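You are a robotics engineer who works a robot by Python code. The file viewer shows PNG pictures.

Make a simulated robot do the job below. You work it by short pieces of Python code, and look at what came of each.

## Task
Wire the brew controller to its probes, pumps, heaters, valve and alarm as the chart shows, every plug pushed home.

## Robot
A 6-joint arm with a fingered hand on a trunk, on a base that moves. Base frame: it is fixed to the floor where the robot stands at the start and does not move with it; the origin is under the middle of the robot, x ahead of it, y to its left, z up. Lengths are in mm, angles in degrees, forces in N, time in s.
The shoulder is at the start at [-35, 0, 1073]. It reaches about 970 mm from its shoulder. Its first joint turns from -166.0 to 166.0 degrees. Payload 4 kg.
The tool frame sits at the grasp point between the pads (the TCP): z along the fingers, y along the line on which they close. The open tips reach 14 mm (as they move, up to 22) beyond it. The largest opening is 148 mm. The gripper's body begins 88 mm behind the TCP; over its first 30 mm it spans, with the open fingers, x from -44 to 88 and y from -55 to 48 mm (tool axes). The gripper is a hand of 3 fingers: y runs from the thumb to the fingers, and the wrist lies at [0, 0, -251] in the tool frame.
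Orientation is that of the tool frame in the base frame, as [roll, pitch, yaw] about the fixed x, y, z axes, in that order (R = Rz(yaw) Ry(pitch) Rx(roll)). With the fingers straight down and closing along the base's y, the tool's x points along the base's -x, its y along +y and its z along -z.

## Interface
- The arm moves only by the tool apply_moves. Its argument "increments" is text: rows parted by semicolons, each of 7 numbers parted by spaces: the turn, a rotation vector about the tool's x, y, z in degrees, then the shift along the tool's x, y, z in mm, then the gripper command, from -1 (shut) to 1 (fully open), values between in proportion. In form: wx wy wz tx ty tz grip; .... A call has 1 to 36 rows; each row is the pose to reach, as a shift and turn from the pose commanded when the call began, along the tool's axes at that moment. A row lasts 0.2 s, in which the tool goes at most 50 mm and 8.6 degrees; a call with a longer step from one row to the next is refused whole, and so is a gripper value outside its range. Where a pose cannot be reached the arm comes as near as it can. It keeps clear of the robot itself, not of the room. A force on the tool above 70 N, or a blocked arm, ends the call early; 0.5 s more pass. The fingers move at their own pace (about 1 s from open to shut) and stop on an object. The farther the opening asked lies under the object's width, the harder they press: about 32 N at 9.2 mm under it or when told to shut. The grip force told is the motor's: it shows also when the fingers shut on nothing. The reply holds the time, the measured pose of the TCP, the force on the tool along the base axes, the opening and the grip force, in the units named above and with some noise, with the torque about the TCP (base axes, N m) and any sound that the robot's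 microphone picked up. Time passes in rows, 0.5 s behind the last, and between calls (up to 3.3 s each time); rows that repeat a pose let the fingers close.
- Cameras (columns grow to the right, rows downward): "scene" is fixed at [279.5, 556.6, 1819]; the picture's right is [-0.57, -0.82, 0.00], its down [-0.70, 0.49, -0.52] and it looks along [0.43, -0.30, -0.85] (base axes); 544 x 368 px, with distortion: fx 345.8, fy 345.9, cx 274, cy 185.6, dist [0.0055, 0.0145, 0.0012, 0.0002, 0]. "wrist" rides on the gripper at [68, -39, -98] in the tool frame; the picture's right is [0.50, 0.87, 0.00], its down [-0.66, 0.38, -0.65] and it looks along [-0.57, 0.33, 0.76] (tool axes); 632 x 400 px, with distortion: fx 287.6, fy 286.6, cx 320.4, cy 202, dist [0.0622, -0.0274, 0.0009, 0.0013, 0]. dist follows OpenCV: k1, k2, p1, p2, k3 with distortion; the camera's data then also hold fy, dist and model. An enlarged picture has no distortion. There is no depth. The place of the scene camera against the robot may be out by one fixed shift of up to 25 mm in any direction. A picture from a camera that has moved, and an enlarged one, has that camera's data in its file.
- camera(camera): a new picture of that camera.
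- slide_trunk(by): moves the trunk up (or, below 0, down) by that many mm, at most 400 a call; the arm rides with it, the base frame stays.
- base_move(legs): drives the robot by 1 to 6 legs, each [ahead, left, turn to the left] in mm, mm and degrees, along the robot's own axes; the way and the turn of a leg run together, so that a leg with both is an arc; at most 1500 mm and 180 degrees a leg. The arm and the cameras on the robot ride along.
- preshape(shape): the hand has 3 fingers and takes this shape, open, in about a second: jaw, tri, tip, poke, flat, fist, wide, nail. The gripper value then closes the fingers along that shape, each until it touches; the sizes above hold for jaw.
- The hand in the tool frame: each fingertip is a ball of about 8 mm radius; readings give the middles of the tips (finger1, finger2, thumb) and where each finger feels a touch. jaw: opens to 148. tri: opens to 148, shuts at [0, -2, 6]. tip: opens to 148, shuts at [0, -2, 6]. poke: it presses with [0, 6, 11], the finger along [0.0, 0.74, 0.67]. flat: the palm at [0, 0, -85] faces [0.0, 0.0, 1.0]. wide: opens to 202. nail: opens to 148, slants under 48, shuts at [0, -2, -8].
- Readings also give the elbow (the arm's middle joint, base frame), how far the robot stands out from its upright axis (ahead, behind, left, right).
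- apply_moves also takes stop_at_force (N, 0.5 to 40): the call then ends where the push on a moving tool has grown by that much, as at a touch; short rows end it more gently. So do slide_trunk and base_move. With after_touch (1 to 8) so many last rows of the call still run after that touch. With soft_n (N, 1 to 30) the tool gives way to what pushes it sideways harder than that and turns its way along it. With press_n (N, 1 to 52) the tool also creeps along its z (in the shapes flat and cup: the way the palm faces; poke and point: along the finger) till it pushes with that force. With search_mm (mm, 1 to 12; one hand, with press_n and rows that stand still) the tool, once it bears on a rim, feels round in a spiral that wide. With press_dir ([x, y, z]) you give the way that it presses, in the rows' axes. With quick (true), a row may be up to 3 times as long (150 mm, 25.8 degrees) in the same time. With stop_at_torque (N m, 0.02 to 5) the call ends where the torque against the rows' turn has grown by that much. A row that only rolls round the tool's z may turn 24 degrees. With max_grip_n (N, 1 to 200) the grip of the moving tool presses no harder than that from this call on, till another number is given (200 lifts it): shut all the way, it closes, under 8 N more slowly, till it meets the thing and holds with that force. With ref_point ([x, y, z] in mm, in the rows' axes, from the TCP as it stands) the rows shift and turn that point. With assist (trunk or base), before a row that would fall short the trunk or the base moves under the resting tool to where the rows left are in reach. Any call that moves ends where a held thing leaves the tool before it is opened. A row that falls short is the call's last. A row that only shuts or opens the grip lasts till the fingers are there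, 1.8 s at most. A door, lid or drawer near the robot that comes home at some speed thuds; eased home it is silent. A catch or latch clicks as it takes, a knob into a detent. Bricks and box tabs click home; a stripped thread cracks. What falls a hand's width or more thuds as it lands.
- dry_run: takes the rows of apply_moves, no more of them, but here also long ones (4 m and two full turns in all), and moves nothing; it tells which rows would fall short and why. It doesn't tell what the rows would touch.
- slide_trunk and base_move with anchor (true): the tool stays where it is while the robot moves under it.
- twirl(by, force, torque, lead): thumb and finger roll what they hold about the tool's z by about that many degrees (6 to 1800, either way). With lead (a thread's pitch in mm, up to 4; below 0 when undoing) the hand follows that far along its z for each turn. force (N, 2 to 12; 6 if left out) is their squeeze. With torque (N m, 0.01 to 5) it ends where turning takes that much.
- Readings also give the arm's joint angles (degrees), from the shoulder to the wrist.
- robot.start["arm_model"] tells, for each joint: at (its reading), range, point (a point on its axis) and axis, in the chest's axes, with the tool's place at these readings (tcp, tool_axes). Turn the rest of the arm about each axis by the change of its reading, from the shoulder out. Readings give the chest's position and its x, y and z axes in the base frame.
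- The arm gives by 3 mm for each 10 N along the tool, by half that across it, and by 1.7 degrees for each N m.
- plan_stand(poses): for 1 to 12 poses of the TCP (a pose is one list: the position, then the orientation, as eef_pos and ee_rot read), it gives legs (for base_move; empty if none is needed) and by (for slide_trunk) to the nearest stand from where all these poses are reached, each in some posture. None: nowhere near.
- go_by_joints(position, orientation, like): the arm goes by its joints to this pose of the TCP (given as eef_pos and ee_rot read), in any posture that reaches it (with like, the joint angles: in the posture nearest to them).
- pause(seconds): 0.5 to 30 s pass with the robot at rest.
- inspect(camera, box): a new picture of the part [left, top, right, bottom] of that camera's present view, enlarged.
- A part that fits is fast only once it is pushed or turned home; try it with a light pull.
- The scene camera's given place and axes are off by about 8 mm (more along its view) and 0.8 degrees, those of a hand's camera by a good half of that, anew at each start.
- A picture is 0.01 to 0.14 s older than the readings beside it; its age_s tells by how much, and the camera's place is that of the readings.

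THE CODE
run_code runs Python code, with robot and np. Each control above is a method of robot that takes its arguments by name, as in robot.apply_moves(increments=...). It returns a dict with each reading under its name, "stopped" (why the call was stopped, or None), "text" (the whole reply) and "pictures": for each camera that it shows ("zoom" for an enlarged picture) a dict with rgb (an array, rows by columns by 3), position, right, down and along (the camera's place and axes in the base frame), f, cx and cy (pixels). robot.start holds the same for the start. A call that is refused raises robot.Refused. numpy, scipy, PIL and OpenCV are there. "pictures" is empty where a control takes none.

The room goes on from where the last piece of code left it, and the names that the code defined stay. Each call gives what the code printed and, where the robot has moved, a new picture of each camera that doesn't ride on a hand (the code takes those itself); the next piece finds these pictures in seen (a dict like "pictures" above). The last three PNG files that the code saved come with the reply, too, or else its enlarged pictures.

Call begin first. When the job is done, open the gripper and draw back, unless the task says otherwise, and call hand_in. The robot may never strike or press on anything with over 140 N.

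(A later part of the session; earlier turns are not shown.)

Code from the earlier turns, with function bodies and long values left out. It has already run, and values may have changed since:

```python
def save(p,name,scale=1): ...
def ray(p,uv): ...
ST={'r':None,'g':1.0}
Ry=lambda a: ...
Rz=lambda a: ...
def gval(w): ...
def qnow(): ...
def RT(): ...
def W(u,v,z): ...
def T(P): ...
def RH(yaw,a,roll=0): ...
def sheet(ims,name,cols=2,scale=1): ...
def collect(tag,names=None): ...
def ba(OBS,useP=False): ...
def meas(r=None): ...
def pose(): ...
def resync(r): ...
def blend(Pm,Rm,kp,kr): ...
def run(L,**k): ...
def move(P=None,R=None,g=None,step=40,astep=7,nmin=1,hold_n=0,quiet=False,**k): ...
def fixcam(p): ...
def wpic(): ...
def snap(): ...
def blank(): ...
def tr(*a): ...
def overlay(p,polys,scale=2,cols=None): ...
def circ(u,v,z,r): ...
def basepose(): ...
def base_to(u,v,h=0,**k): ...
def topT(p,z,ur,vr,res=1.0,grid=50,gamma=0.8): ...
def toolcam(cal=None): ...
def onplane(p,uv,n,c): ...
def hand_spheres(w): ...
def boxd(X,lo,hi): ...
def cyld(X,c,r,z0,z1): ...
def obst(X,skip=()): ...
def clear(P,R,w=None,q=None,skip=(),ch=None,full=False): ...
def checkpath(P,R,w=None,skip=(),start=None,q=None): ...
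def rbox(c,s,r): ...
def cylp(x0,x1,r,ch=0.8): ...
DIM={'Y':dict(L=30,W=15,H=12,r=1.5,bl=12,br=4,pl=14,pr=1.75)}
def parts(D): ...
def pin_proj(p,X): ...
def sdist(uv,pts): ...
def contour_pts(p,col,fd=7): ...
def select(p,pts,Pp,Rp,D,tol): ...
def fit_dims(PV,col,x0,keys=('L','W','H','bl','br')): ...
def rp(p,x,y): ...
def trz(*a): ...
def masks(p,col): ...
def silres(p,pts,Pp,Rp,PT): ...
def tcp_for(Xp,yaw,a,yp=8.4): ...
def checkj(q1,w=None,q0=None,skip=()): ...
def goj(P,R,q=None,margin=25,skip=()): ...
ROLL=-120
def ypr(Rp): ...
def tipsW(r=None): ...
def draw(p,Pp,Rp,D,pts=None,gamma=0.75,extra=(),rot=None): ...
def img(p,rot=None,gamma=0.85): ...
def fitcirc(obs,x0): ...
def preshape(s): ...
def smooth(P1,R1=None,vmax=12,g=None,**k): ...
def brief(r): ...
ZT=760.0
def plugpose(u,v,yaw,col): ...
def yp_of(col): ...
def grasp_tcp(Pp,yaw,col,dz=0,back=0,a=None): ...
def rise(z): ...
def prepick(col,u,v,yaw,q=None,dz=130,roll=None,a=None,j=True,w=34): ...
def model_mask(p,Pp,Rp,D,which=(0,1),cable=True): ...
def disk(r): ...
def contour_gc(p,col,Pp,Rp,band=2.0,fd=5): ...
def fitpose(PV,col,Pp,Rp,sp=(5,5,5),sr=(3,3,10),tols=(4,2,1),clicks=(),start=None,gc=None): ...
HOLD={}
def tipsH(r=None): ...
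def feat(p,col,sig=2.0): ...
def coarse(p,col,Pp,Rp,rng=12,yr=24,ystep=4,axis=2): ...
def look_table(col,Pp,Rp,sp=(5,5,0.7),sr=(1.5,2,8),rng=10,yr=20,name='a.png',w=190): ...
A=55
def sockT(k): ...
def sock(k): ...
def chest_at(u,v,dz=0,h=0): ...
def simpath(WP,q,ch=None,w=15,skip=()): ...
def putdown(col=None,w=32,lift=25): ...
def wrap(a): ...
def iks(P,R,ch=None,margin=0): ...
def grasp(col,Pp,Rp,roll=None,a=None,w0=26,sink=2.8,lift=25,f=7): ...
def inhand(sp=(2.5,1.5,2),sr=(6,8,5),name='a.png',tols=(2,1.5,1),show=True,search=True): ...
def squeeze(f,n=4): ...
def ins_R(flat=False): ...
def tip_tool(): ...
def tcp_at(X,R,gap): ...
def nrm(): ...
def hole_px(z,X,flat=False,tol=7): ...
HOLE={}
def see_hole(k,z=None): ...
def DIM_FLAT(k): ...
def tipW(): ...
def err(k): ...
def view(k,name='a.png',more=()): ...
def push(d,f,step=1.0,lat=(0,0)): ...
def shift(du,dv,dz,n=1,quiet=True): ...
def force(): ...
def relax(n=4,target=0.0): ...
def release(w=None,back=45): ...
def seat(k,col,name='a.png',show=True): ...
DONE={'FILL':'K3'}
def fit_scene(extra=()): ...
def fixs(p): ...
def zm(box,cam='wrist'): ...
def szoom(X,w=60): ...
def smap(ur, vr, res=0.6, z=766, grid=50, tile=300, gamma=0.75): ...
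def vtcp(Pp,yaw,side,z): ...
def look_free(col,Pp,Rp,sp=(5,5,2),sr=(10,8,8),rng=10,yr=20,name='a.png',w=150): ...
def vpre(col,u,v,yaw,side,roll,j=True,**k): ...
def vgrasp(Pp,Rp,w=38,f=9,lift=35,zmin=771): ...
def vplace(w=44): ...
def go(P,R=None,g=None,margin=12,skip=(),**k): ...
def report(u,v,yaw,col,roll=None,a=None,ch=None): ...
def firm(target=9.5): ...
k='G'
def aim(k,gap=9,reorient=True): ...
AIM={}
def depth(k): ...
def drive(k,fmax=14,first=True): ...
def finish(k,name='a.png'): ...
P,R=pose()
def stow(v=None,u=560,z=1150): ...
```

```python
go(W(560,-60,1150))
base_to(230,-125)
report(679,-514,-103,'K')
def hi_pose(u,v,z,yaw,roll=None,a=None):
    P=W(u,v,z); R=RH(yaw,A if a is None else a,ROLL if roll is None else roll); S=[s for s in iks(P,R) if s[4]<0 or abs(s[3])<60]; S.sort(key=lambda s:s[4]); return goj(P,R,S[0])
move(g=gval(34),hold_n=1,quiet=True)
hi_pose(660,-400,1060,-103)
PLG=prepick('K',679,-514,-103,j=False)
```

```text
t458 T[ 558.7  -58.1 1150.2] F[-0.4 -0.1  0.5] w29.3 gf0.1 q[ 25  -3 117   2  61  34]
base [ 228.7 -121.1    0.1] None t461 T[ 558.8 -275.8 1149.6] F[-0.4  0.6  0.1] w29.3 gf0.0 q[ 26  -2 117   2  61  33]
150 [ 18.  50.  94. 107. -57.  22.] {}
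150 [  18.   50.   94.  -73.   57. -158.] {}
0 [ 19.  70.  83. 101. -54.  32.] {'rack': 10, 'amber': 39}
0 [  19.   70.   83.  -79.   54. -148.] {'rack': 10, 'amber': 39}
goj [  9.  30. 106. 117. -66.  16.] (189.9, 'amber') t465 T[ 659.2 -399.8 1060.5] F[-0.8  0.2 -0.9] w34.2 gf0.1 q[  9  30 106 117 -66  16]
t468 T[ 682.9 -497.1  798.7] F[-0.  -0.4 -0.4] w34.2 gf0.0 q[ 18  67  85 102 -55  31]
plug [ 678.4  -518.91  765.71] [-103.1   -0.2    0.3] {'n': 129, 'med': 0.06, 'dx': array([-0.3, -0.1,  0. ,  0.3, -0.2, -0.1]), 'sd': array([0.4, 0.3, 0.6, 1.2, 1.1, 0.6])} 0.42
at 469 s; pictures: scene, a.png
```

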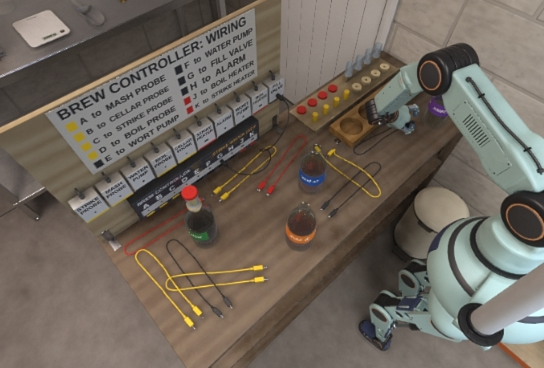

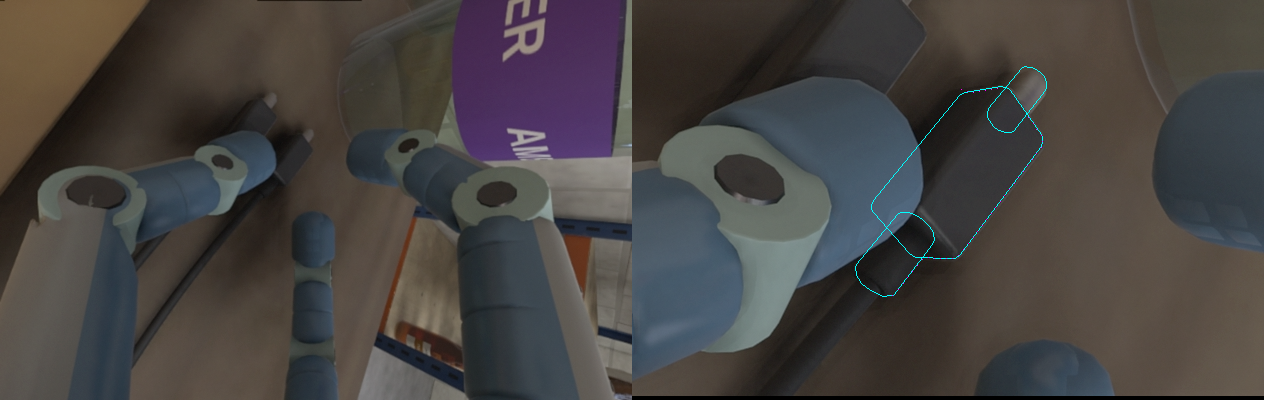

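```python
def slide_plug(Pp,yaw,d,finger=-1,a=45,w=34,f=2.0,H=12):
    # rest one side fingertip (-1 left, +1 right) on the plug's top and drag by d=(forward,left)
    r_=7.5+w/2; Rh=RH(yaw,a); R=RH(yaw,a,ROLL); off=Rh@np.array([finger*r_*0.866,r_*0.5,6.])
    X=np.array([Pp[0],Pp[1],ZT+H+9+8]); go(X-off,R,g=gval(w),skip=('table',),margin=3,step=15,quiet=True)
    P,_=pose(); r=move(P-[0,0,14],R,step=1.5,stop_at_force=f)
    P,_=pose(); P=P-[0,0,0.8]; move(P,R,quiet=True); r=move(P+RT()@Rz(yaw)@np.array([d[0],d[1],0]),R,step=4)
    P,_=pose(); move(P+[0,0,20],R,step=10,quiet=True)
slide_plug(PLG[0],-103,(-22,-24))
X=T(PLG[0]+RT()@Rz(-103)@np.array([-22,-24,0.]))
go(grasp_tcp(W(*X),-103,'K',20,10),RH(-103,A,ROLL),skip=('table',),margin=3)
PLG=look_table('K',*plugpose(X[0],X[1],-103,'K'),rng=16,yr=28)
```

```text
t472 T[ 658.1 -517.7  794.9] F[-1.1  0.3  2.2] w33.9 gf0.1 q[ 24  62  91 103 -43  27] | touch: [-, -, [-5.3, -26.3, 15.0]] | stopped in row 7: force
t474 T[ 638.7 -491.3  792.3] F[0.  0.4 0.1] w32.6 gf0.0 q[ 22  60  97 100 -43  34]
t476 T[ 661.3 -476.5  799.3] F[-0.2 -0.4  0.1] w32.6 gf0.1 q[ 17  65  92 101 -55  36]
plug [ 681.15 -498.38  765.7 ] [-80.4  -0.2   0.1] {'n': 76, 'med': 0.27, 'dx': array([ 0.1,  1. ,  0. ,  0.1, -0.2, -3.4]), 'sd': array([5. , 0.5, 0.7, 1.4, 2. , 1.1])} 0.13
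at 477 s; pictures: scene, a.png
```

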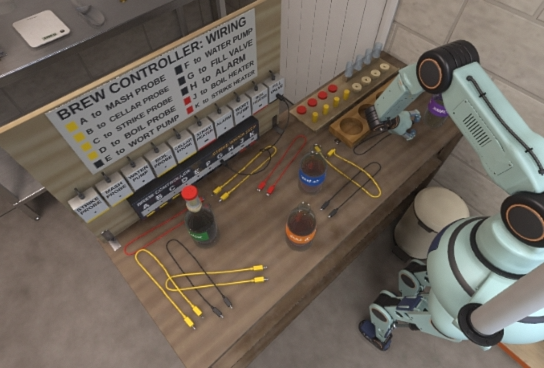

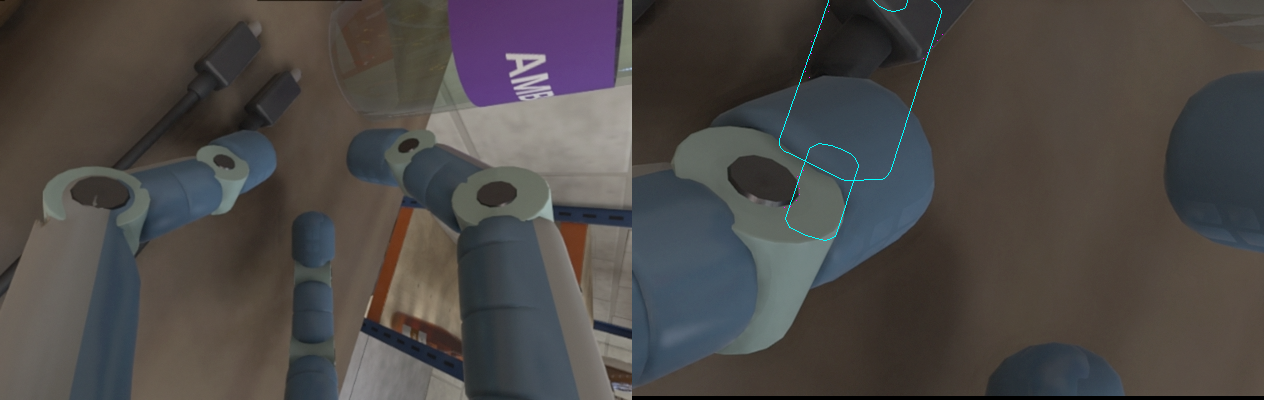

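```python
def slide_plug(Pp,yaw,d,finger=-1,a=45,w=34,f=3.0,H=12):
    r_=7.5+w/2; Rh=RH(yaw,a); R=RH(yaw,a,ROLL); off=Rh@np.array([finger*r_*0.866,r_*0.5,6.])
    X=np.array([Pp[0],Pp[1],ZT+H+9+8]); go(X-off,R,g=gval(w),skip=('table',),margin=3,step=15,quiet=True)
    P,_=pose(); r=move(P-[0,0,14],R,step=1.5,stop_at_force=2)
    P,R=pose(); dn=[float(x) for x in R.T@np.array([0,0,-1.])]
    run([(P,R,gval(w))]*4,press_n=f,press_dir=dn); print(brief(ST['r'])); P,R=pose()
    r=move(P+RT()@Rz(yaw)@np.array([d[0],d[1],0]),R,step=4,press_n=f,press_dir=dn)
    P,_=pose(); move(P+[0,0,20],R,step=10,quiet=True)
slide_plug(W(678.4,-517.5,766),-103,(-22,-24))
go(grasp_tcp(W(*X),-103,'K',20,10),RH(-103,A,ROLL),skip=('table',),margin=3)
PLG=look_table('K',*plugpose(X[0],X[1],-103,'K'),rng=16,yr=28)
```

```text
t480 T[ 657.9 -517.3  794.9] F[-1.  -0.2  0.5] w34.5 gf0.1 q[ 24  62  91 103 -44  28] | touch: [-, -, [-4.9, -26.6, 15.0]] | stopped in row 8: force
t481 T[ 658.2 -516.   795. ] F[ 0.4 -0.   1.8] w33.8 gf0.2 q[ 24  62  91 103 -44  28] | touch: [-, -, [-5.8, -26.5, 14.8]]
t483 T[ 639.1 -489.   789.9] F[-0.8  0.2  0.2] w33.2 gf0.1 q[ 22  61  97 100 -44  34]
t484 T[ 661.3 -478.7  799.1] F[ 0.2 -0.6  0.6] w33.0 gf0.0 q[ 17  65  91 101 -54  36]
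plug [ 680.87 -500.97  765.83] [-86.7  -0.7   0.6] {'n': 85, 'med': 0.35, 'dx': array([  2.6,   1.1,   0.1,   0.5,  -0.8, -15.7]), 'sd': array([0.6, 0.4, 0.7, 1.3, 2. , 1.2])} 0.12
at 485 s; pictures: scene, a.png
```

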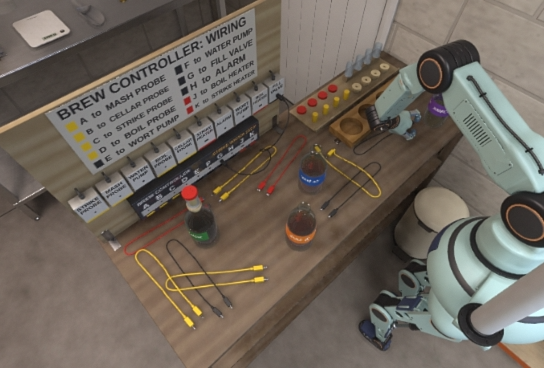

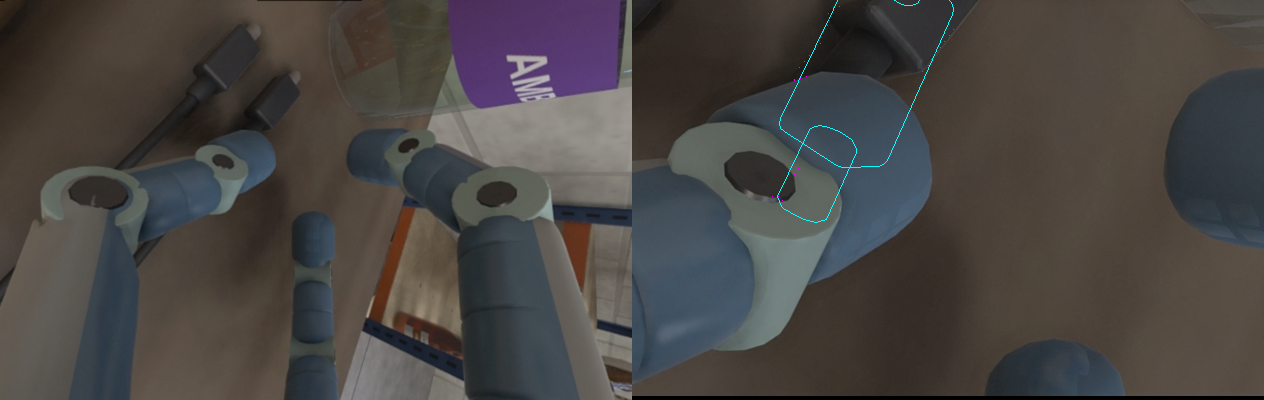

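```python
def poke_aside(X,yaw,d,finger=-1,a=42,w=30,margin=3):
    r_=7.5+w/2; Rh=RH(yaw,a); R=RH(yaw,a,ROLL); off=Rh@np.array([finger*r_*0.866,r_*0.5,6.])
    X=np.array([X[0],X[1],ZT+26]); dd=RT()@Rz(yaw)@np.array([d[0],d[1],0])
    print(clear(X-off-[0,0,16],R,w,full=True),clear(X-off-[0,0,16]+dd,R,w,full=True))
    go(X-off,R,g=gval(w),skip=('table',),margin=margin,step=15,quiet=True)
    P,_=pose(); r=move(P-[0,0,18],R,step=1.5,stop_at_force=3); print(tipsW().round(1).tolist())
    P,_=pose(); r=move(P+[0,0,0.7]+dd,R,step=4,stop_at_force=5)
    P,_=pose(); move(P+[0,0,22],R,step=10,quiet=True)
poke_aside(W(692.5,-515,0),-103,(-2,-24))
X=np.array([656,-511,766.])
go(grasp_tcp(W(*X),-108,'K',20,10),RH(-108,A,ROLL),skip=('table',),margin=3)
PLG=look_table('K',*plugpose(X[0],X[1],-108,'K'),rng=14,yr=28)
```

```text
{'table': 1, 'rack': 18, 'amber': 27} {'table': 1, 'rack': 41, 'amber': 26}
t488 T[ 673.7 -516.2  781. ] F[0.3 0.1 1.6] w29.8 gf0.1 q[ 24  64  87 108 -42  22] | touch: [-, -, [-4.8, -24.7, 13.4]]
[[668.3, -536.0, 791.6], [655.3, -506.3, 768.2], [692.4, -515.8, 768.6]]
t490 T[ 650.7 -507.8  781.4] F[ 1.4 -0.4  2.9] w29.7 gf0.1 q[ 24  62  93 104 -40  28] | touch: [-, -, [-4.9, -25.5, 15.1]]
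t492 T[ 660.8 -495.4  799.5] F[ 0.7 -0.8  0.4] w28.4 gf0.0 q[ 19  66  86 106 -56  32]
plug [ 655.9  -509.76  766.03] [-104.5   -0.     0.1] {'n': 149, 'med': 0.06, 'dx': array([-0.5,  0.2,  0.3,  0.1, -0. , -0.5]), 'sd': array([0.3, 0.3, 0.5, 1.3, 1.2, 0.7])} 0.39
at 493 s; pictures: scene, a.png
```

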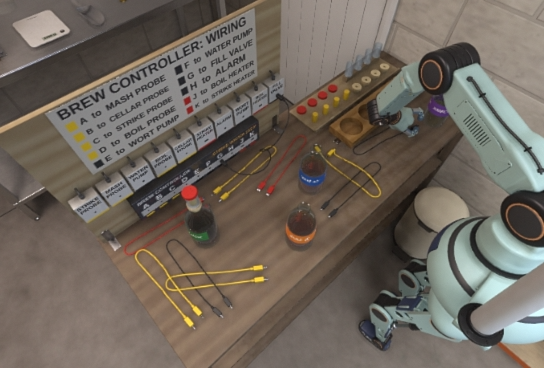

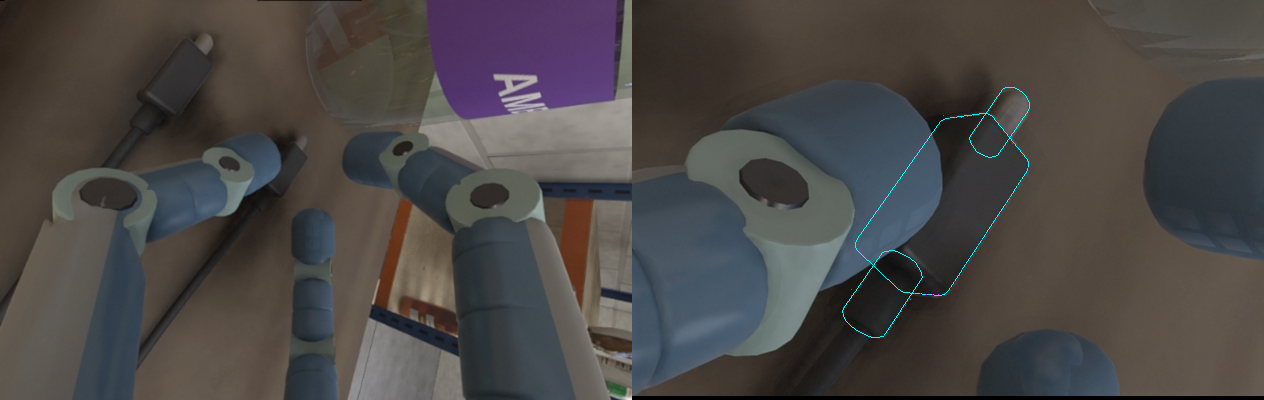

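```python
def pick(col,PLG,**k):
    if not grasp(col,*PLG,**k): raise Exception('grasp failed')
    im0=inhand(show=False); r=firm(); im1=inhand(show=False); sheet([im0,im1],'a.png')
    if r['stopped'] or r['grip_force']<6: raise Exception('weak grip')
def carry(WP,skip=('table',),margin=8):
    sp=simpath(WP,qnow(),skip=skip); print(sp)
    if sp['err']>1 or sp['dq']>30 or sp['worst'][0]<margin: raise Exception('bad carry path')
    for P,R in WP: r=go(P,R,step=25,astep=5,skip=skip,margin=margin,quiet=True)
    print(brief(r))
pick('K',PLG); R=pose()[1]
carry([(W(650,-480,880),R),(W(620,-330,1100),R),(W(600,-200,1230),RH(-80,55,ROLL)),(W(620,-20,1230),RH(-60,50,ROLL))])
smap((520,900),(-600,100),0.7).save('b.png')
```

```text
t495 T[ 657.2 -504.9  780.9] F[-0.   0.8 -0.8] w26.4 gf0.1 q[ 20  68  88 100 -54  36] | touch: [-, -, [-5.0, -21.5, 14.7]] | stopped in row 6: force
touch 1.8 above expected
t497 T[ 658.  -505.1  778.3] F[-0.3 -0.1 -0.2] w15.9 gf5.8 q[ 20  68  87 100 -54  36] | touch: [-, [-8.8, 3.0, 6.1], [-2.8, -9.5, 4.8]]
t498 T[ 658.  -504.8  803.4] F[0.4 0.3 0.2] w14.9 gf7.3 q[ 20  65  90 100 -54  34] | touch: [-, [-9.6, 3.3, 5.0], [-2.3, -8.8, 5.0]]
[[  3.43   0.58   2.97]
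 [  0.9  -12.27  -7.77]
 [  0.33  11.83  -8.42]]
in hand: centre [ 5.92  0.58 -9.69] ypr [ 2.1  0.8 -2.3] {'n': 106, 'med': 0.07, 'dx': array([ 0.2,  0.9,  0.9, -2.3,  0.8,  2.1]), 'sd': array([0.5, 0.6, 1. , 3.3, 2.3, 1.5])}
firm max 10 t500 T[ 658.1 -504.8  803.4] F[ 0.1  0.2 -0.3] w14.3 gf9.7 q[ 20  65  90 100 -54  34] | touch: [[-2.2, 3.0, 7.7], [-8.1, 2.8, 4.8], [-2.4, -8.5, 5.4]]
[[1.7, 0.4, 2.2], [0.9, -12.3, -7.8], [0.3, 11.8, -8.4]]
in hand: centre [  5.46   0.65 -10.18] ypr [ 1.1  1.6 -3.6] {'n': 100, 'med': 0.09, 'dx': array([-0.4,  0.1, -0.5, -1.4,  0.8, -1. ]), 'sd': array([0.5, 0.6, 1. , 3.4, 2.6, 1.5])}
{'q': [[18, 54, 99, 103, -56, 32], [1, 21, 113, 123, -72, 18], [-21, -1, 120, 124, -80, 4], [-44, 4, 112, 128, -82, 2]], 'worst': (45.2, 'amber'), 'm5': 55, 'dq': 4, 'err': 0.0}
t508 T[ 619.5  -19.6 1230.1] F[ 0.6 -0.6  0.3] w14.5 gf10.3 q[-44   4 111 128 -83   2] | touch: [[-3.6, 1.9, 6.8], [-8.9, 2.3, 5.1], [-3.1, -9.6, 4.9]]
at 510 s; pictures: scene, a.png, b.png
```

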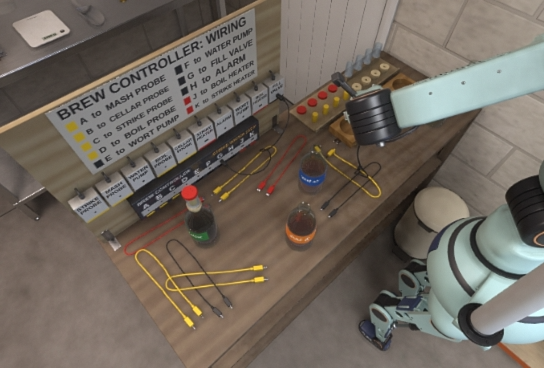

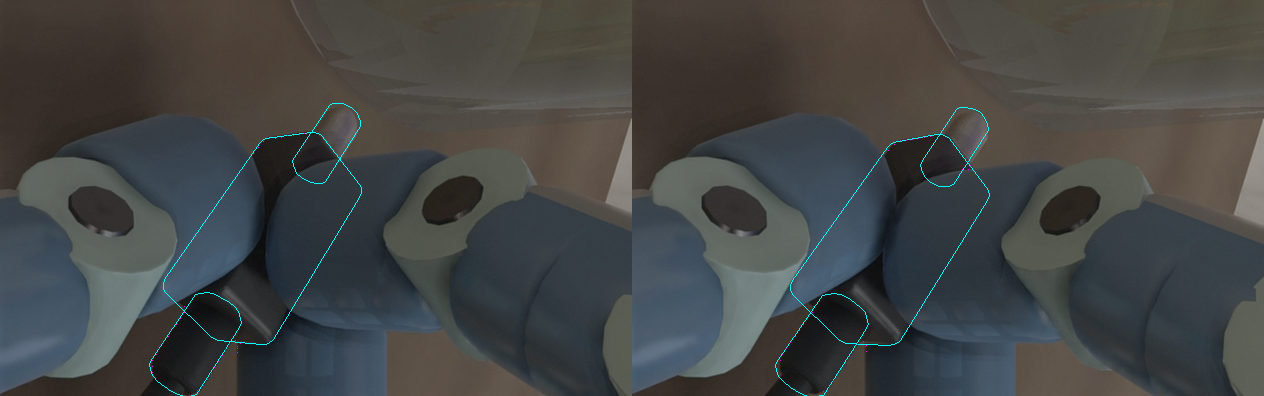

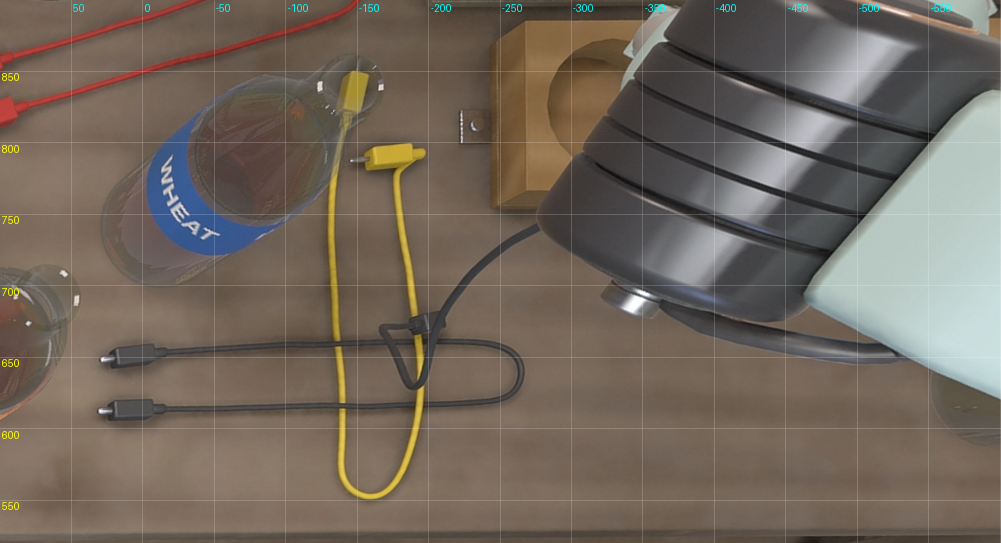

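```python
WP=[(W(660,-130,1300),RH(-50,55,ROLL)),(W(690,-150,1450),RH(-40,62,ROLL)),(W(700,-130,1640),RH(-35,75,ROLL))]
carry(WP)
robot.pause(seconds=2); save(szoom(W(700,-100,1000),220),'a.png',1.5)
```

```text
{'q': [[-28, -8, 116, 118, -69, -17], [-24, -14, 101, 118, -66, -42], [-30, -9, 72, 112, -73, -60]], 'worst': (271.3, 'wheat'), 'm5': 66, 'dq': 5, 'err': 0.0}
t516 T[ 700.7 -133.1 1640.2] F[ 0.2 -1.  -0.3] w14.4 gf10.6 q[-29  -9  72 113 -72 -60] | touch: [[-3.2, 2.9, 7.0], [-9.4, 2.0, 4.3], [-2.3, -9.0, 5.0]]
at 518 s; pictures: scene, a.png
```

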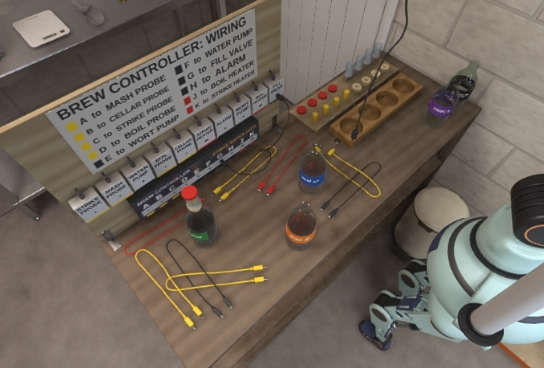

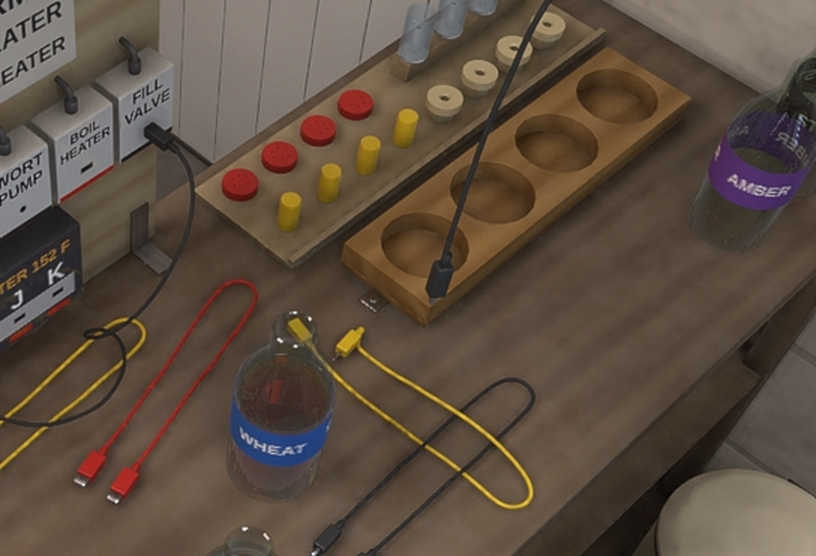

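```python
z=szoom(W(700,-100,1000),220); o,d=ray(z,(437/1.5,297/1.5)); print([T(o+d*(zz-o[2])/d[2]).round() for zz in (980,1010,1040)])
base_to(230,90)
carry([(W(760,260,1640),RH(-20,72,ROLL))])
robot.pause(seconds=3)
carry([(W(770,265,1440),RH(-20,62,ROLL))]); robot.pause(seconds=2)
save(szoom(W(730,260,850),130),'a.png',1.3)
```

```text
[array([ 683., -117.,  980.]), array([ 671.,  -94., 1010.]), array([ 658.,  -71., 1040.])]
base [230.6  80.6  -0.1] None t524 T[ 702.    77.5 1638.7] F[-0.6 -0.9 -0.6] w14.7 gf9.9 q[-29  -9  72 113 -72 -60] | touch: [[-3.3, 2.8, 7.0], [-9.6, 2.7, 4.6], [-1.8, -9.7, 5.2]]
{'q': [[-44, 10, 47, 116, -76, -68]], 'worst': (335.1, 'board'), 'm5': 73, 'dq': 5, 'err': 0.0}
Traceback (most recent call last):
  File "code99", line 4, in <module>
    carry([(W(760,260,1640),RH(-20,72,ROLL))])
    ~~~~~^^^^^^^^^^^^^^^^^^^^^^^^^^^^^^^^^^^^^
  File "code97", line 9, in carry
    for P,R in WP: r=go(P,R,step=25,astep=5,skip=skip,margin=margin,quiet=True)
                     ~~^^^^^^^^^^^^^^^^^^^^^^^^^^^^^^^^^^^^^^^^^^^^^^^^^^^^^^^^
  File "code85", line 7, in go
    if r['stopped'] or 'out of reach' in r['text']: raise Exception('move stopped: '+brief(r))
                                                    ^^^^^^^^^^^^^^^^^^^^^^^^^^^^^^^^^^^^^^^^^^
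Exception: move stopped: t526 T[ 721.7  139.3 1640.1] F[ 0.4  0.1 -0.3] w14.7 gf10.0 q[-36  -4  66 113 -74 -61] | touch: [[-2.8, 3.0, 7.0], [-9.2, 1.9, 4.8], [-1.0, -9.1, 5.3]] | out of reach, approached as far as the arm can: row 3 (row 3: the arm would meet the robot's body; short by 7.0 mm and 1.0 degrees)
at 526 s; pictures: scene, 884_zoom.png
```

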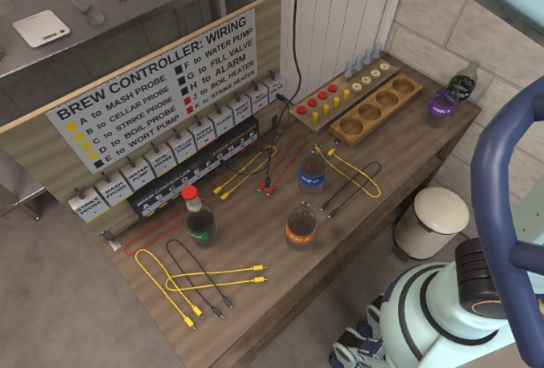

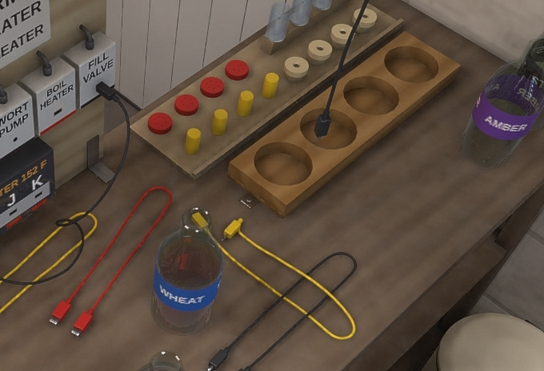

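```python
base_to(230,205)
carry([(W(765,265,1630),RH(-25,72,ROLL))])
def dang(box):
    z=zm(box,'scene'); return z
robot.pause(seconds=8); ims=[]
for i in range(4):
    robot.pause(seconds=0.5); ims.append(img(szoom(W(735,280,1020),120),False))
sheet(ims,'a.png',cols=4,scale=0.6)
```

```text
base [232.1 209.2   0.1] None t531 T[ 719.9  260.7 1641.7] F[-0. -1. -1.] w14.6 gf9.9 q[-36  -4  66 113 -74 -62] | touch: [[-1.8, 0.2, 7.0], [-9.0, 1.3, 5.2], [-3.5, -9.7, 4.6]]
{'q': [[-29, 0, 62, 121, -67, -67]], 'worst': (324.0, 'board'), 'm5': 67, 'dq': 4, 'err': 0.0}
t533 T[ 763.7  264.7 1631.1] F[ 0.5  0.7 -0.5] w14.6 gf10.0 q[-29   0  62 122 -67 -68] | touch: [[-1.3, 0.5, 7.4], [-9.2, 1.7, 4.4], [-3.1, -9.1, 4.8]]
at 544 s; pictures: scene, a.png
```

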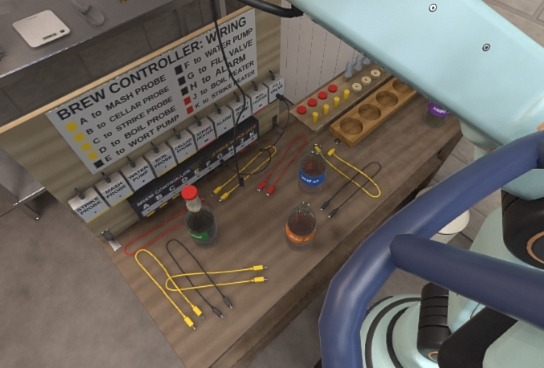

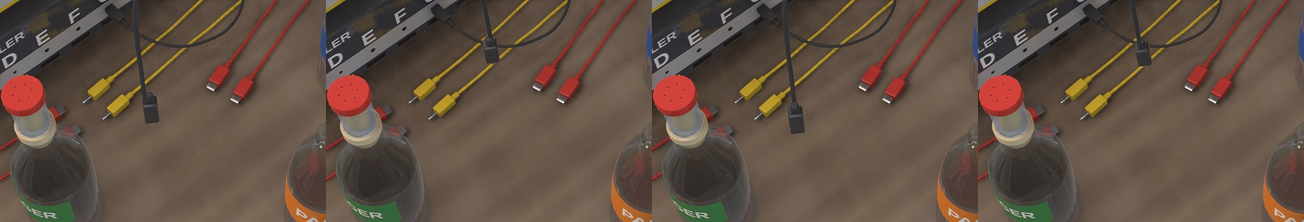

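```python
carry([(W(765,265,1385),RH(-25,62,ROLL)),(W(765,215,1330),RH(-25,58,ROLL)),(W(770,110,1200),RH(-25,55,ROLL))])
inhand(show=False)
k='H'; Ri=ins_R(); Pk=tcp_at(sock(k),Ri,22)
WP=[(W(860,129,1060),RH(-12,50,ROLL)),(Pk+W(-12,0,100),Ri),(Pk,Ri)]; print(simpath(WP,qnow()))
smap((560,1000),(-50,400),0.7).save('a.png')
```

```text
{'q': [[-26, -6, 103, 115, -50, -38], [-17, -6, 110, 117, -40, -39], [2, 0, 124, 86, -19, -11]], 'worst': (231.0, 'wheat'), 'm5': 19, 'dq': 9, 'err': 0.0}
t553 T[ 769.   109.5 1199.7] F[ 0.3 -0.9 -0.9] w13.2 gf10.1 q[  2   0 124  84 -19 -10] | touch: [[-2.0, 1.9, 7.9], [-9.2, 2.4, 5.4], [-2.1, -7.8, 5.8]]
in hand: centre [  6.93   0.5  -10.08] ypr [-1.1 -2.6 -0.4] {'n': 78, 'med': 0.04, 'dx': array([ 1.5, -0.2,  0.1,  3.2, -4. , -2.4]), 'sd': array([0.5, 0.5, 1.1, 3.3, 2.5, 1.5])}
{'q': [[5, 24, 114, 23, -13, 42], [9, 46, 99, -23, -23, 75], [9, 59, 91, -18, -29, 70]], 'worst': (28.5, 'panel'), 'm5': 13, 'dq': 14, 'err': 0.0}
at 555 s; pictures: scene, a.png
```

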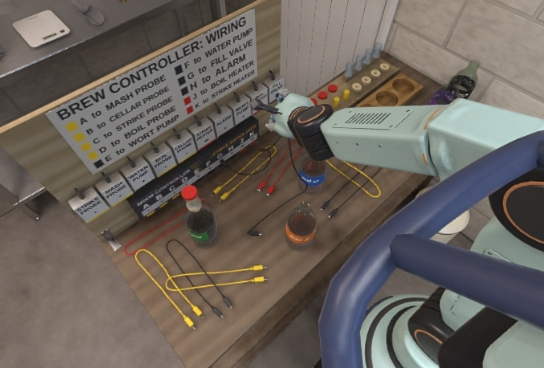

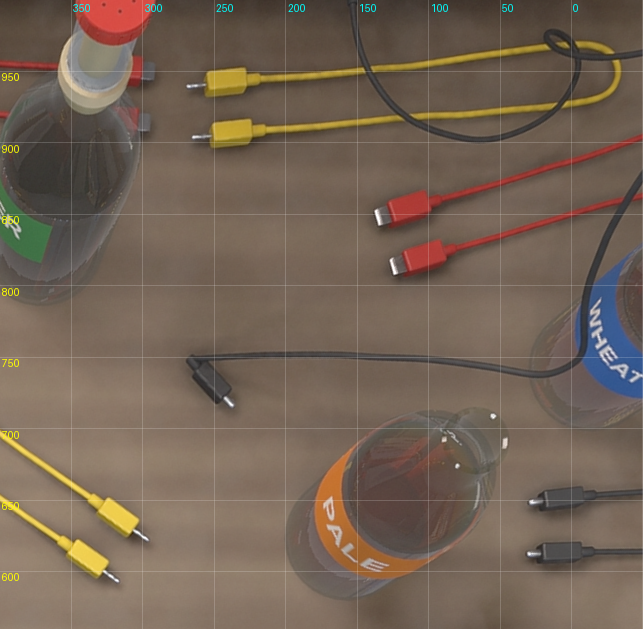

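```python
R=pose()[1]
carry([(W(770,170,1330),R),(W(765,170,1380),R)])
z1=img(szoom(W(735,230,790),70),False)
carry([(W(765,60,1330),R),(W(765,-20,1260),R)])
z2=img(szoom(W(735,200,790),70),False)
sheet([z1,z2],'a.png')
```

```text
{'q': [[-8, -7, 109, 127, -35, -53], [-9, -8, 102, 135, -40, -63]], 'worst': (231.2, 'board'), 'm5': 21, 'dq': 14, 'err': 0.0}
t558 T[ 766.   169.4 1376.1] F[-0.5  1.  -0.6] w14.6 gf10.0 q[ -8  -8 103 134 -40 -62] | touch: [-, [-9.0, 2.2, 4.8], [-3.0, -9.1, 4.3]]
{'q': [[10, -7, 109, 148, -22, -81], [22, -1, 114, 164, -7, -101]], 'worst': (236.1, 'board'), 'm5': 7, 'dq': 7, 'err': 2.0}
Traceback (most recent call last):
  File "code102", line 5, in <module>
    carry([(W(765,60,1330),R),(W(765,-20,1260),R)])
    ~~~~~^^^^^^^^^^^^^^^^^^^^^^^^^^^^^^^^^^^^^^^^^^
  File "code97", line 8, in carry
    if sp['err']>1 or sp['dq']>30 or sp['worst'][0]<margin: raise Exception('bad carry path')
                                                            ^^^^^^^^^^^^^^^^^^^^^^^^^^^^^^^^^
Exception: bad carry path
at 558 s; pictures: scene, 915_zoom.png
```

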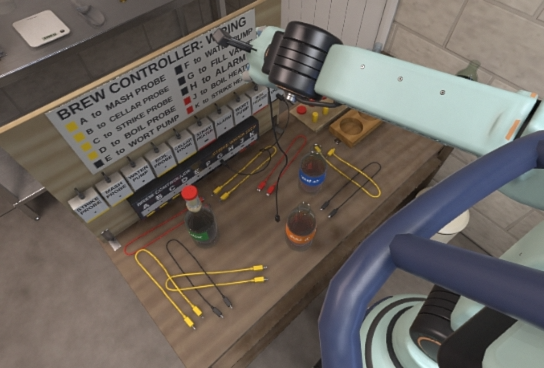

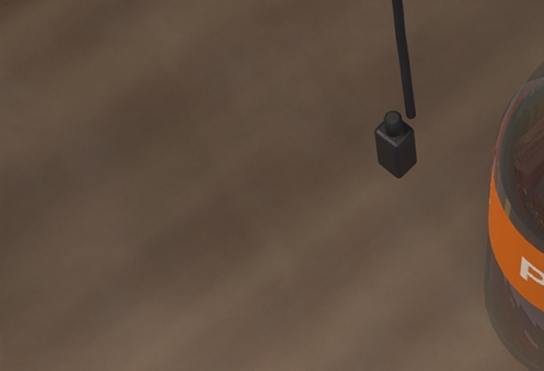

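```python
ims=[]
for i in range(4):
    robot.pause(seconds=1.3); ims.append(img(szoom(W(725,190,790),70),False))
sheet(ims,'a.png')
```

```text
at 567 s; pictures: scene, a.png
```

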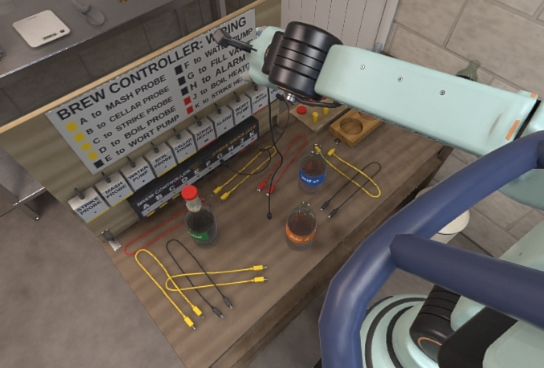

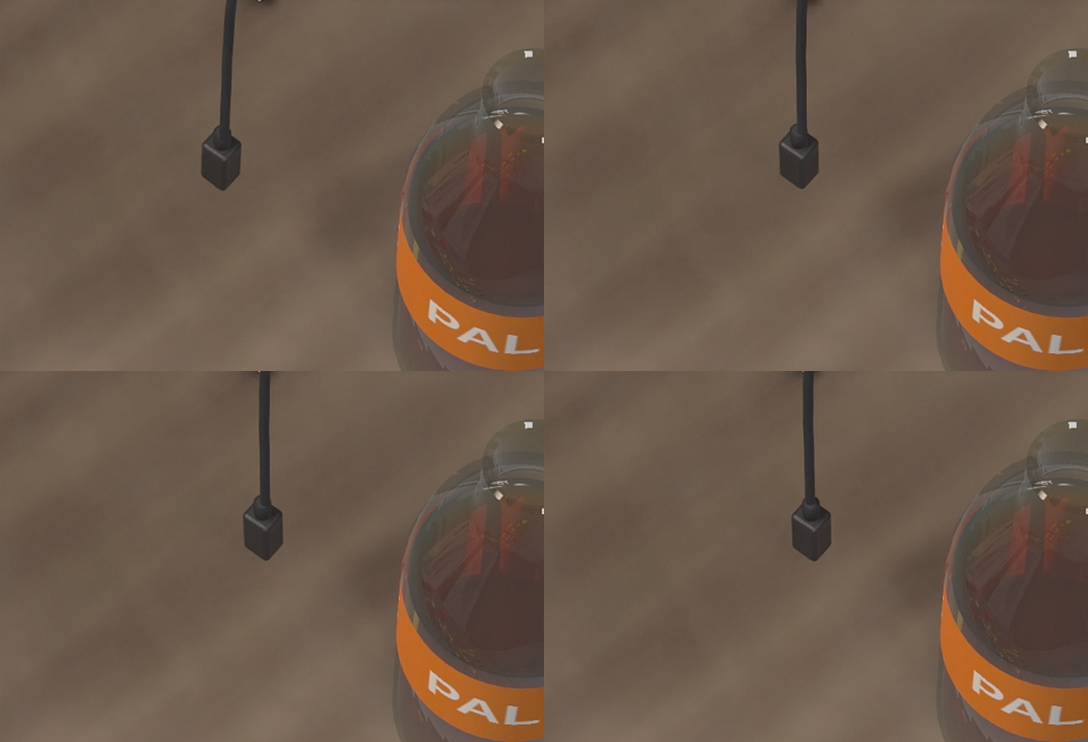

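```python
R=pose()[1]; print(simpath([(W(760,310,1395),R),(W(760,190,1320),R),(W(765,120,1210),R)],qnow()))
smooth(W(760,310,1395),R,vmax=12); robot.pause(seconds=3)
move(W(760,190,1320),R,step=9)
z1=img(szoom(W(735,260,790),70),False)
move(W(765,120,1210),R,step=15)
z2=img(szoom(W(735,230,790),70),False); sheet([z1,z2],'a.png')
```

```text
{'q': [[-31, -2, 93, 125, -59, -47], [-12, -7, 111, 123, -37, -47], [0, -1, 124, 90, -20, -16]], 'worst': (236.2, 'board'), 'm5': 20, 'dq': 10, 'err': 0.0}
t572 T[ 758.7  311.3 1396.2] F[-0.3  0.3  0.2] w14.6 gf10.0 q[-31  -2  93 125 -59 -47] | touch: [-, [-8.7, 3.3, 5.4], [-2.6, -9.4, 5.3]]
t578 T[ 759.7  191.  1321.8] F[ 0.4 -1.5 -0.2] w13.2 gf9.4 q[-12  -7 111 123 -37 -47] | touch: [-, [-8.8, 3.0, 5.4], [-2.3, -9.3, 5.6]]
t581 T[ 765.1  120.4 1210.4] F[ 0.2 -1.1  0.1] w13.5 gf10.1 q[  0  -1 124  90 -20 -16] | touch: [-, [-8.6, 3.0, 5.6], [-3.1, -9.3, 5.1]]
at 581 s; pictures: scene, a.png
```

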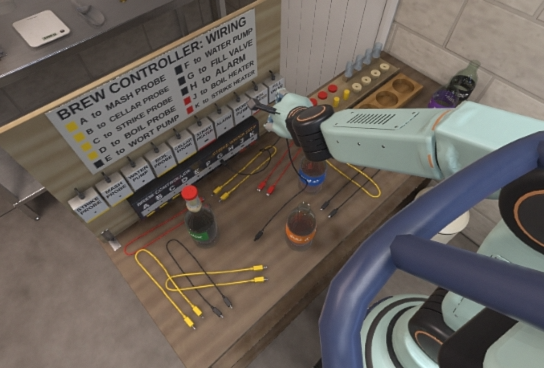

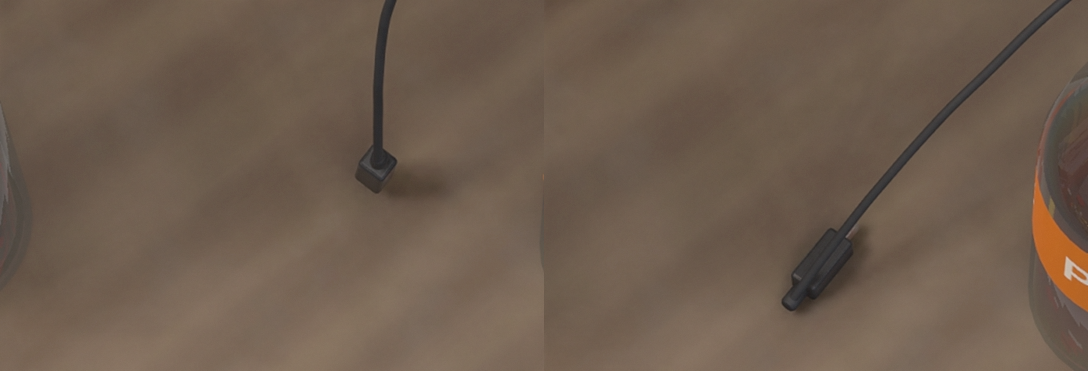

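```python
R=pose()[1]
smooth(W(765,230,1290),R,vmax=20); smooth(W(765,240,1350),R,vmax=8); smooth(W(760,340,1345),R,vmax=8); robot.pause(seconds=3)
z0=img(szoom(W(735,300,790),70),False)
move(W(760,170,1272),R,step=9)
z1=img(szoom(W(735,260,790),70),False)
sheet([z0,z1],'a.png')
```

```text
t584 T[ 764.5  228.1 1291.5] F[ 0.  -0.5 -0.3] w14.7 gf10.4 q[-18  -4 112 116 -40 -36] | touch: [[-2.3, 3.9, 9.5], [-9.0, 1.5, 4.0], [-3.5, -8.8, 4.9]]
t587 T[ 765.2  238.7 1350.2] F[-0.3  0.   0. ] w14.6 gf9.9 q[-20  -5 104 124 -46 -47] | touch: [[-1.9, 3.0, 9.1], [-8.7, 3.0, 4.4], [-3.4, -9.6, 4.2]]
t591 T[ 761.2  339.7 1346.3] F[-0.2  0.7  0.2] w14.6 gf10.1 q[-34   1  98 120 -58 -37] | touch: [[-3.0, 4.2, 8.1], [-9.0, 3.0, 3.9], [-2.9, -8.2, 4.6]]
t599 T[ 757.7  170.6 1271.4] F[-0.1 -0.5 -0.7] w15.1 gf10.2 q[ -9  -6 118 113 -30 -36] | touch: [[-1.6, 2.9, 8.5], [-8.4, 2.4, 3.9], [-2.8, -8.9, 5.2]]
at 599 s; pictures: scene, a.png
```

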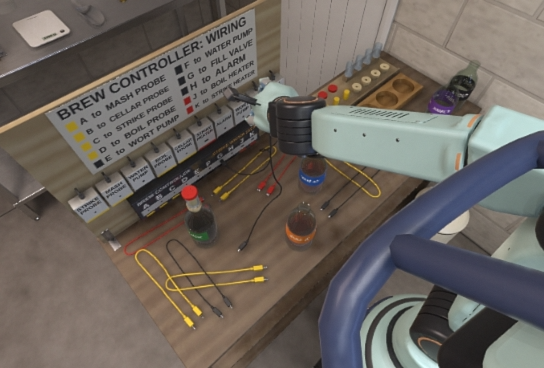

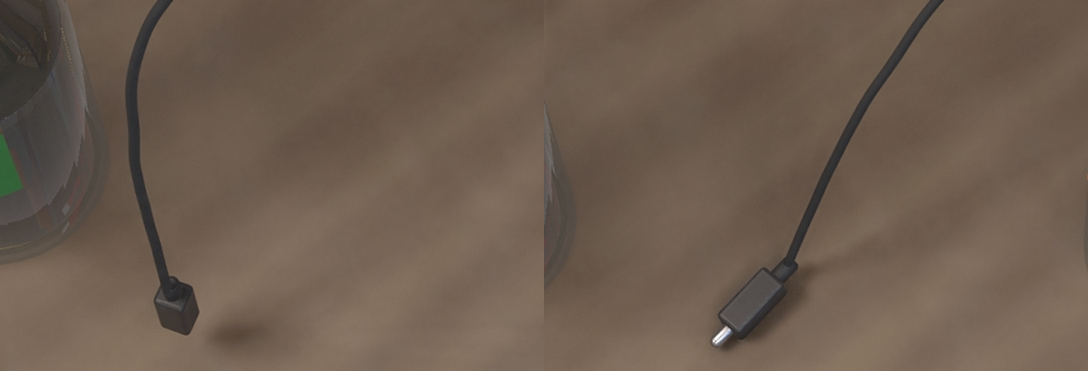

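```python
inhand(show=False)
def approach(k,WP=(),gap=22,above=100):
    Ri=ins_R(DIM_FLAT(k)); Pk=tcp_at(sock(k),Ri,gap)
    carry(list(WP)+[(Pk+W(-12,0,above),Ri),(Pk,Ri)])
    im=inhand(show=False); see_hole(k); p=wpic(); sheet([draw(p,None,None,None,extra=[sock(k)],rot=False),im],'b.png')
k='H'
approach(k,[(W(775,90,1180),RH(-22,52,ROLL)),(W(850,100,1050),RH(-12,50,ROLL))])
```

```text
in hand: centre [ 7.47  0.22 -9.45] ypr [ -0.2 -11.9  -2.3] {'n': 87, 'med': 0.06, 'dx': array([ 0.6, -0.3,  0.6, -1.8, -9.3,  0.7]), 'sd': array([0.4, 0.4, 0.7, 3. , 2.4, 1.3])}
{'q': [[7, 3, 123, 85, -11, -15], [9, 24, 115, 8, -14, 55], [8, 45, 94, -48, -9, 102], [8, 58, 87, -28, -14, 82]], 'worst': (26.3, 'panel'), 'm5': 9, 'dq': 17, 'err': 0.0}
t611 T[945.6 128.  840.9] F[ 0.8  1.4 -1. ] w14.9 gf10.3 q[  8  58  86 -28 -13  82] | touch: [-, [-8.8, 3.6, 4.6], [-2.8, -8.9, 4.8]]
in hand: centre [ 7.53  0.24 -9.94] ypr [ 0.2 -8.  -3. ] {'n': 82, 'med': 0.04, 'dx': array([-0. ,  0. , -0.5, -0.6,  3.8,  0.6]), 'sd': array([0.3, 0.5, 1. , 3.5, 2.9, 1.8])}
hole H [ 0.   -0.36 -1.47] area 18.3
at 612 s; pictures: scene, b.png
```

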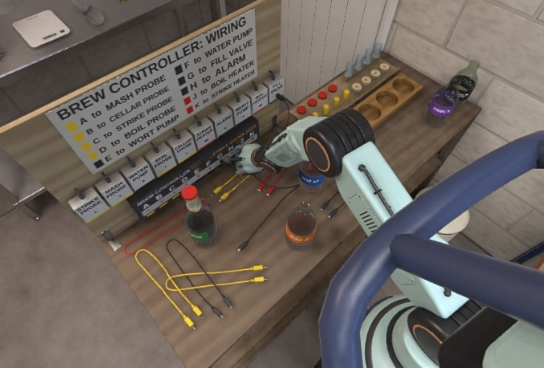

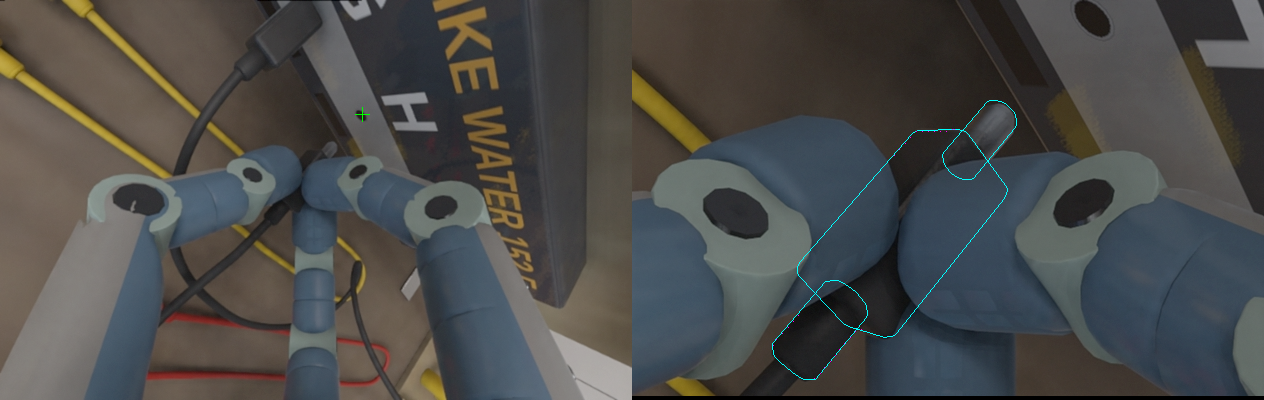

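```python
def insert(k):
    aim(k)
    if drive(k): finish(k); return True
    view(k,more=[AIM['ims'][1],AIM['touch']]); return False
insert(k)
```

```text
in hand: centre [ 7.71  0.52 -9.64] ypr [ 0.7 -8.8 -2.6] {'n': 86, 'med': 0.06, 'dx': array([ 0.2,  0.3,  0.3,  0.5, -0.8,  0.4]), 'sd': array([0.3, 0.3, 0.5, 2.2, 1.4, 0.8])}
hole H [ 0.01 -1.65 -1.99] area 17.2
aim err [ 8.7  -1.66 -1.13]
t617 T[965.5 127.5 837.8] F[0.1 0.3 0. ] w14.7 gf10.1 q[  8  60  84 -23 -17  77] | touch: [-, [-8.5, 2.6, 5.5], [-2.0, -9.4, 5.0]] | stopped in row 9: force
touch d0.3 ; d0.8 F1.7/0.6/0.4 ; d0.5 F3.4/0.9/0.7 ; d4.1 F4.7/1.0/0.5 ; d4.3 F6.5/1.1/2.0 ; d5.0 F8.1/0.8/1.2 ; d6.1 F10.3/1.0/2.4 ; d6.8 F11.7/1.0/2.2 ; d9.0 F11.9/0.1/2.0 ; d11.8 F9.3/0.3/1.7 : snap ; d13.7 F12.1/2.2/3.4
pull [ 2.9  0.  -0.2] depth 11.1
t636 T[942.6 127.1 868.6] F[ 0.1  0.5 -0.4] w28.4 gf0.1 q[  8  54  91 -22 -18  75]
seat gap 0.0 [ 2.8 -1.7  1. ] {'n': 291, 'med': 0.09, 'dx': array([-0. ,  0.1,  1.1,  1. , -1.7,  2.5]), 'sd': array([0.3, 0.2, 0.5, 1.2, 1.2, 0.6])}
at 636 s; pictures: scene, a.png
```

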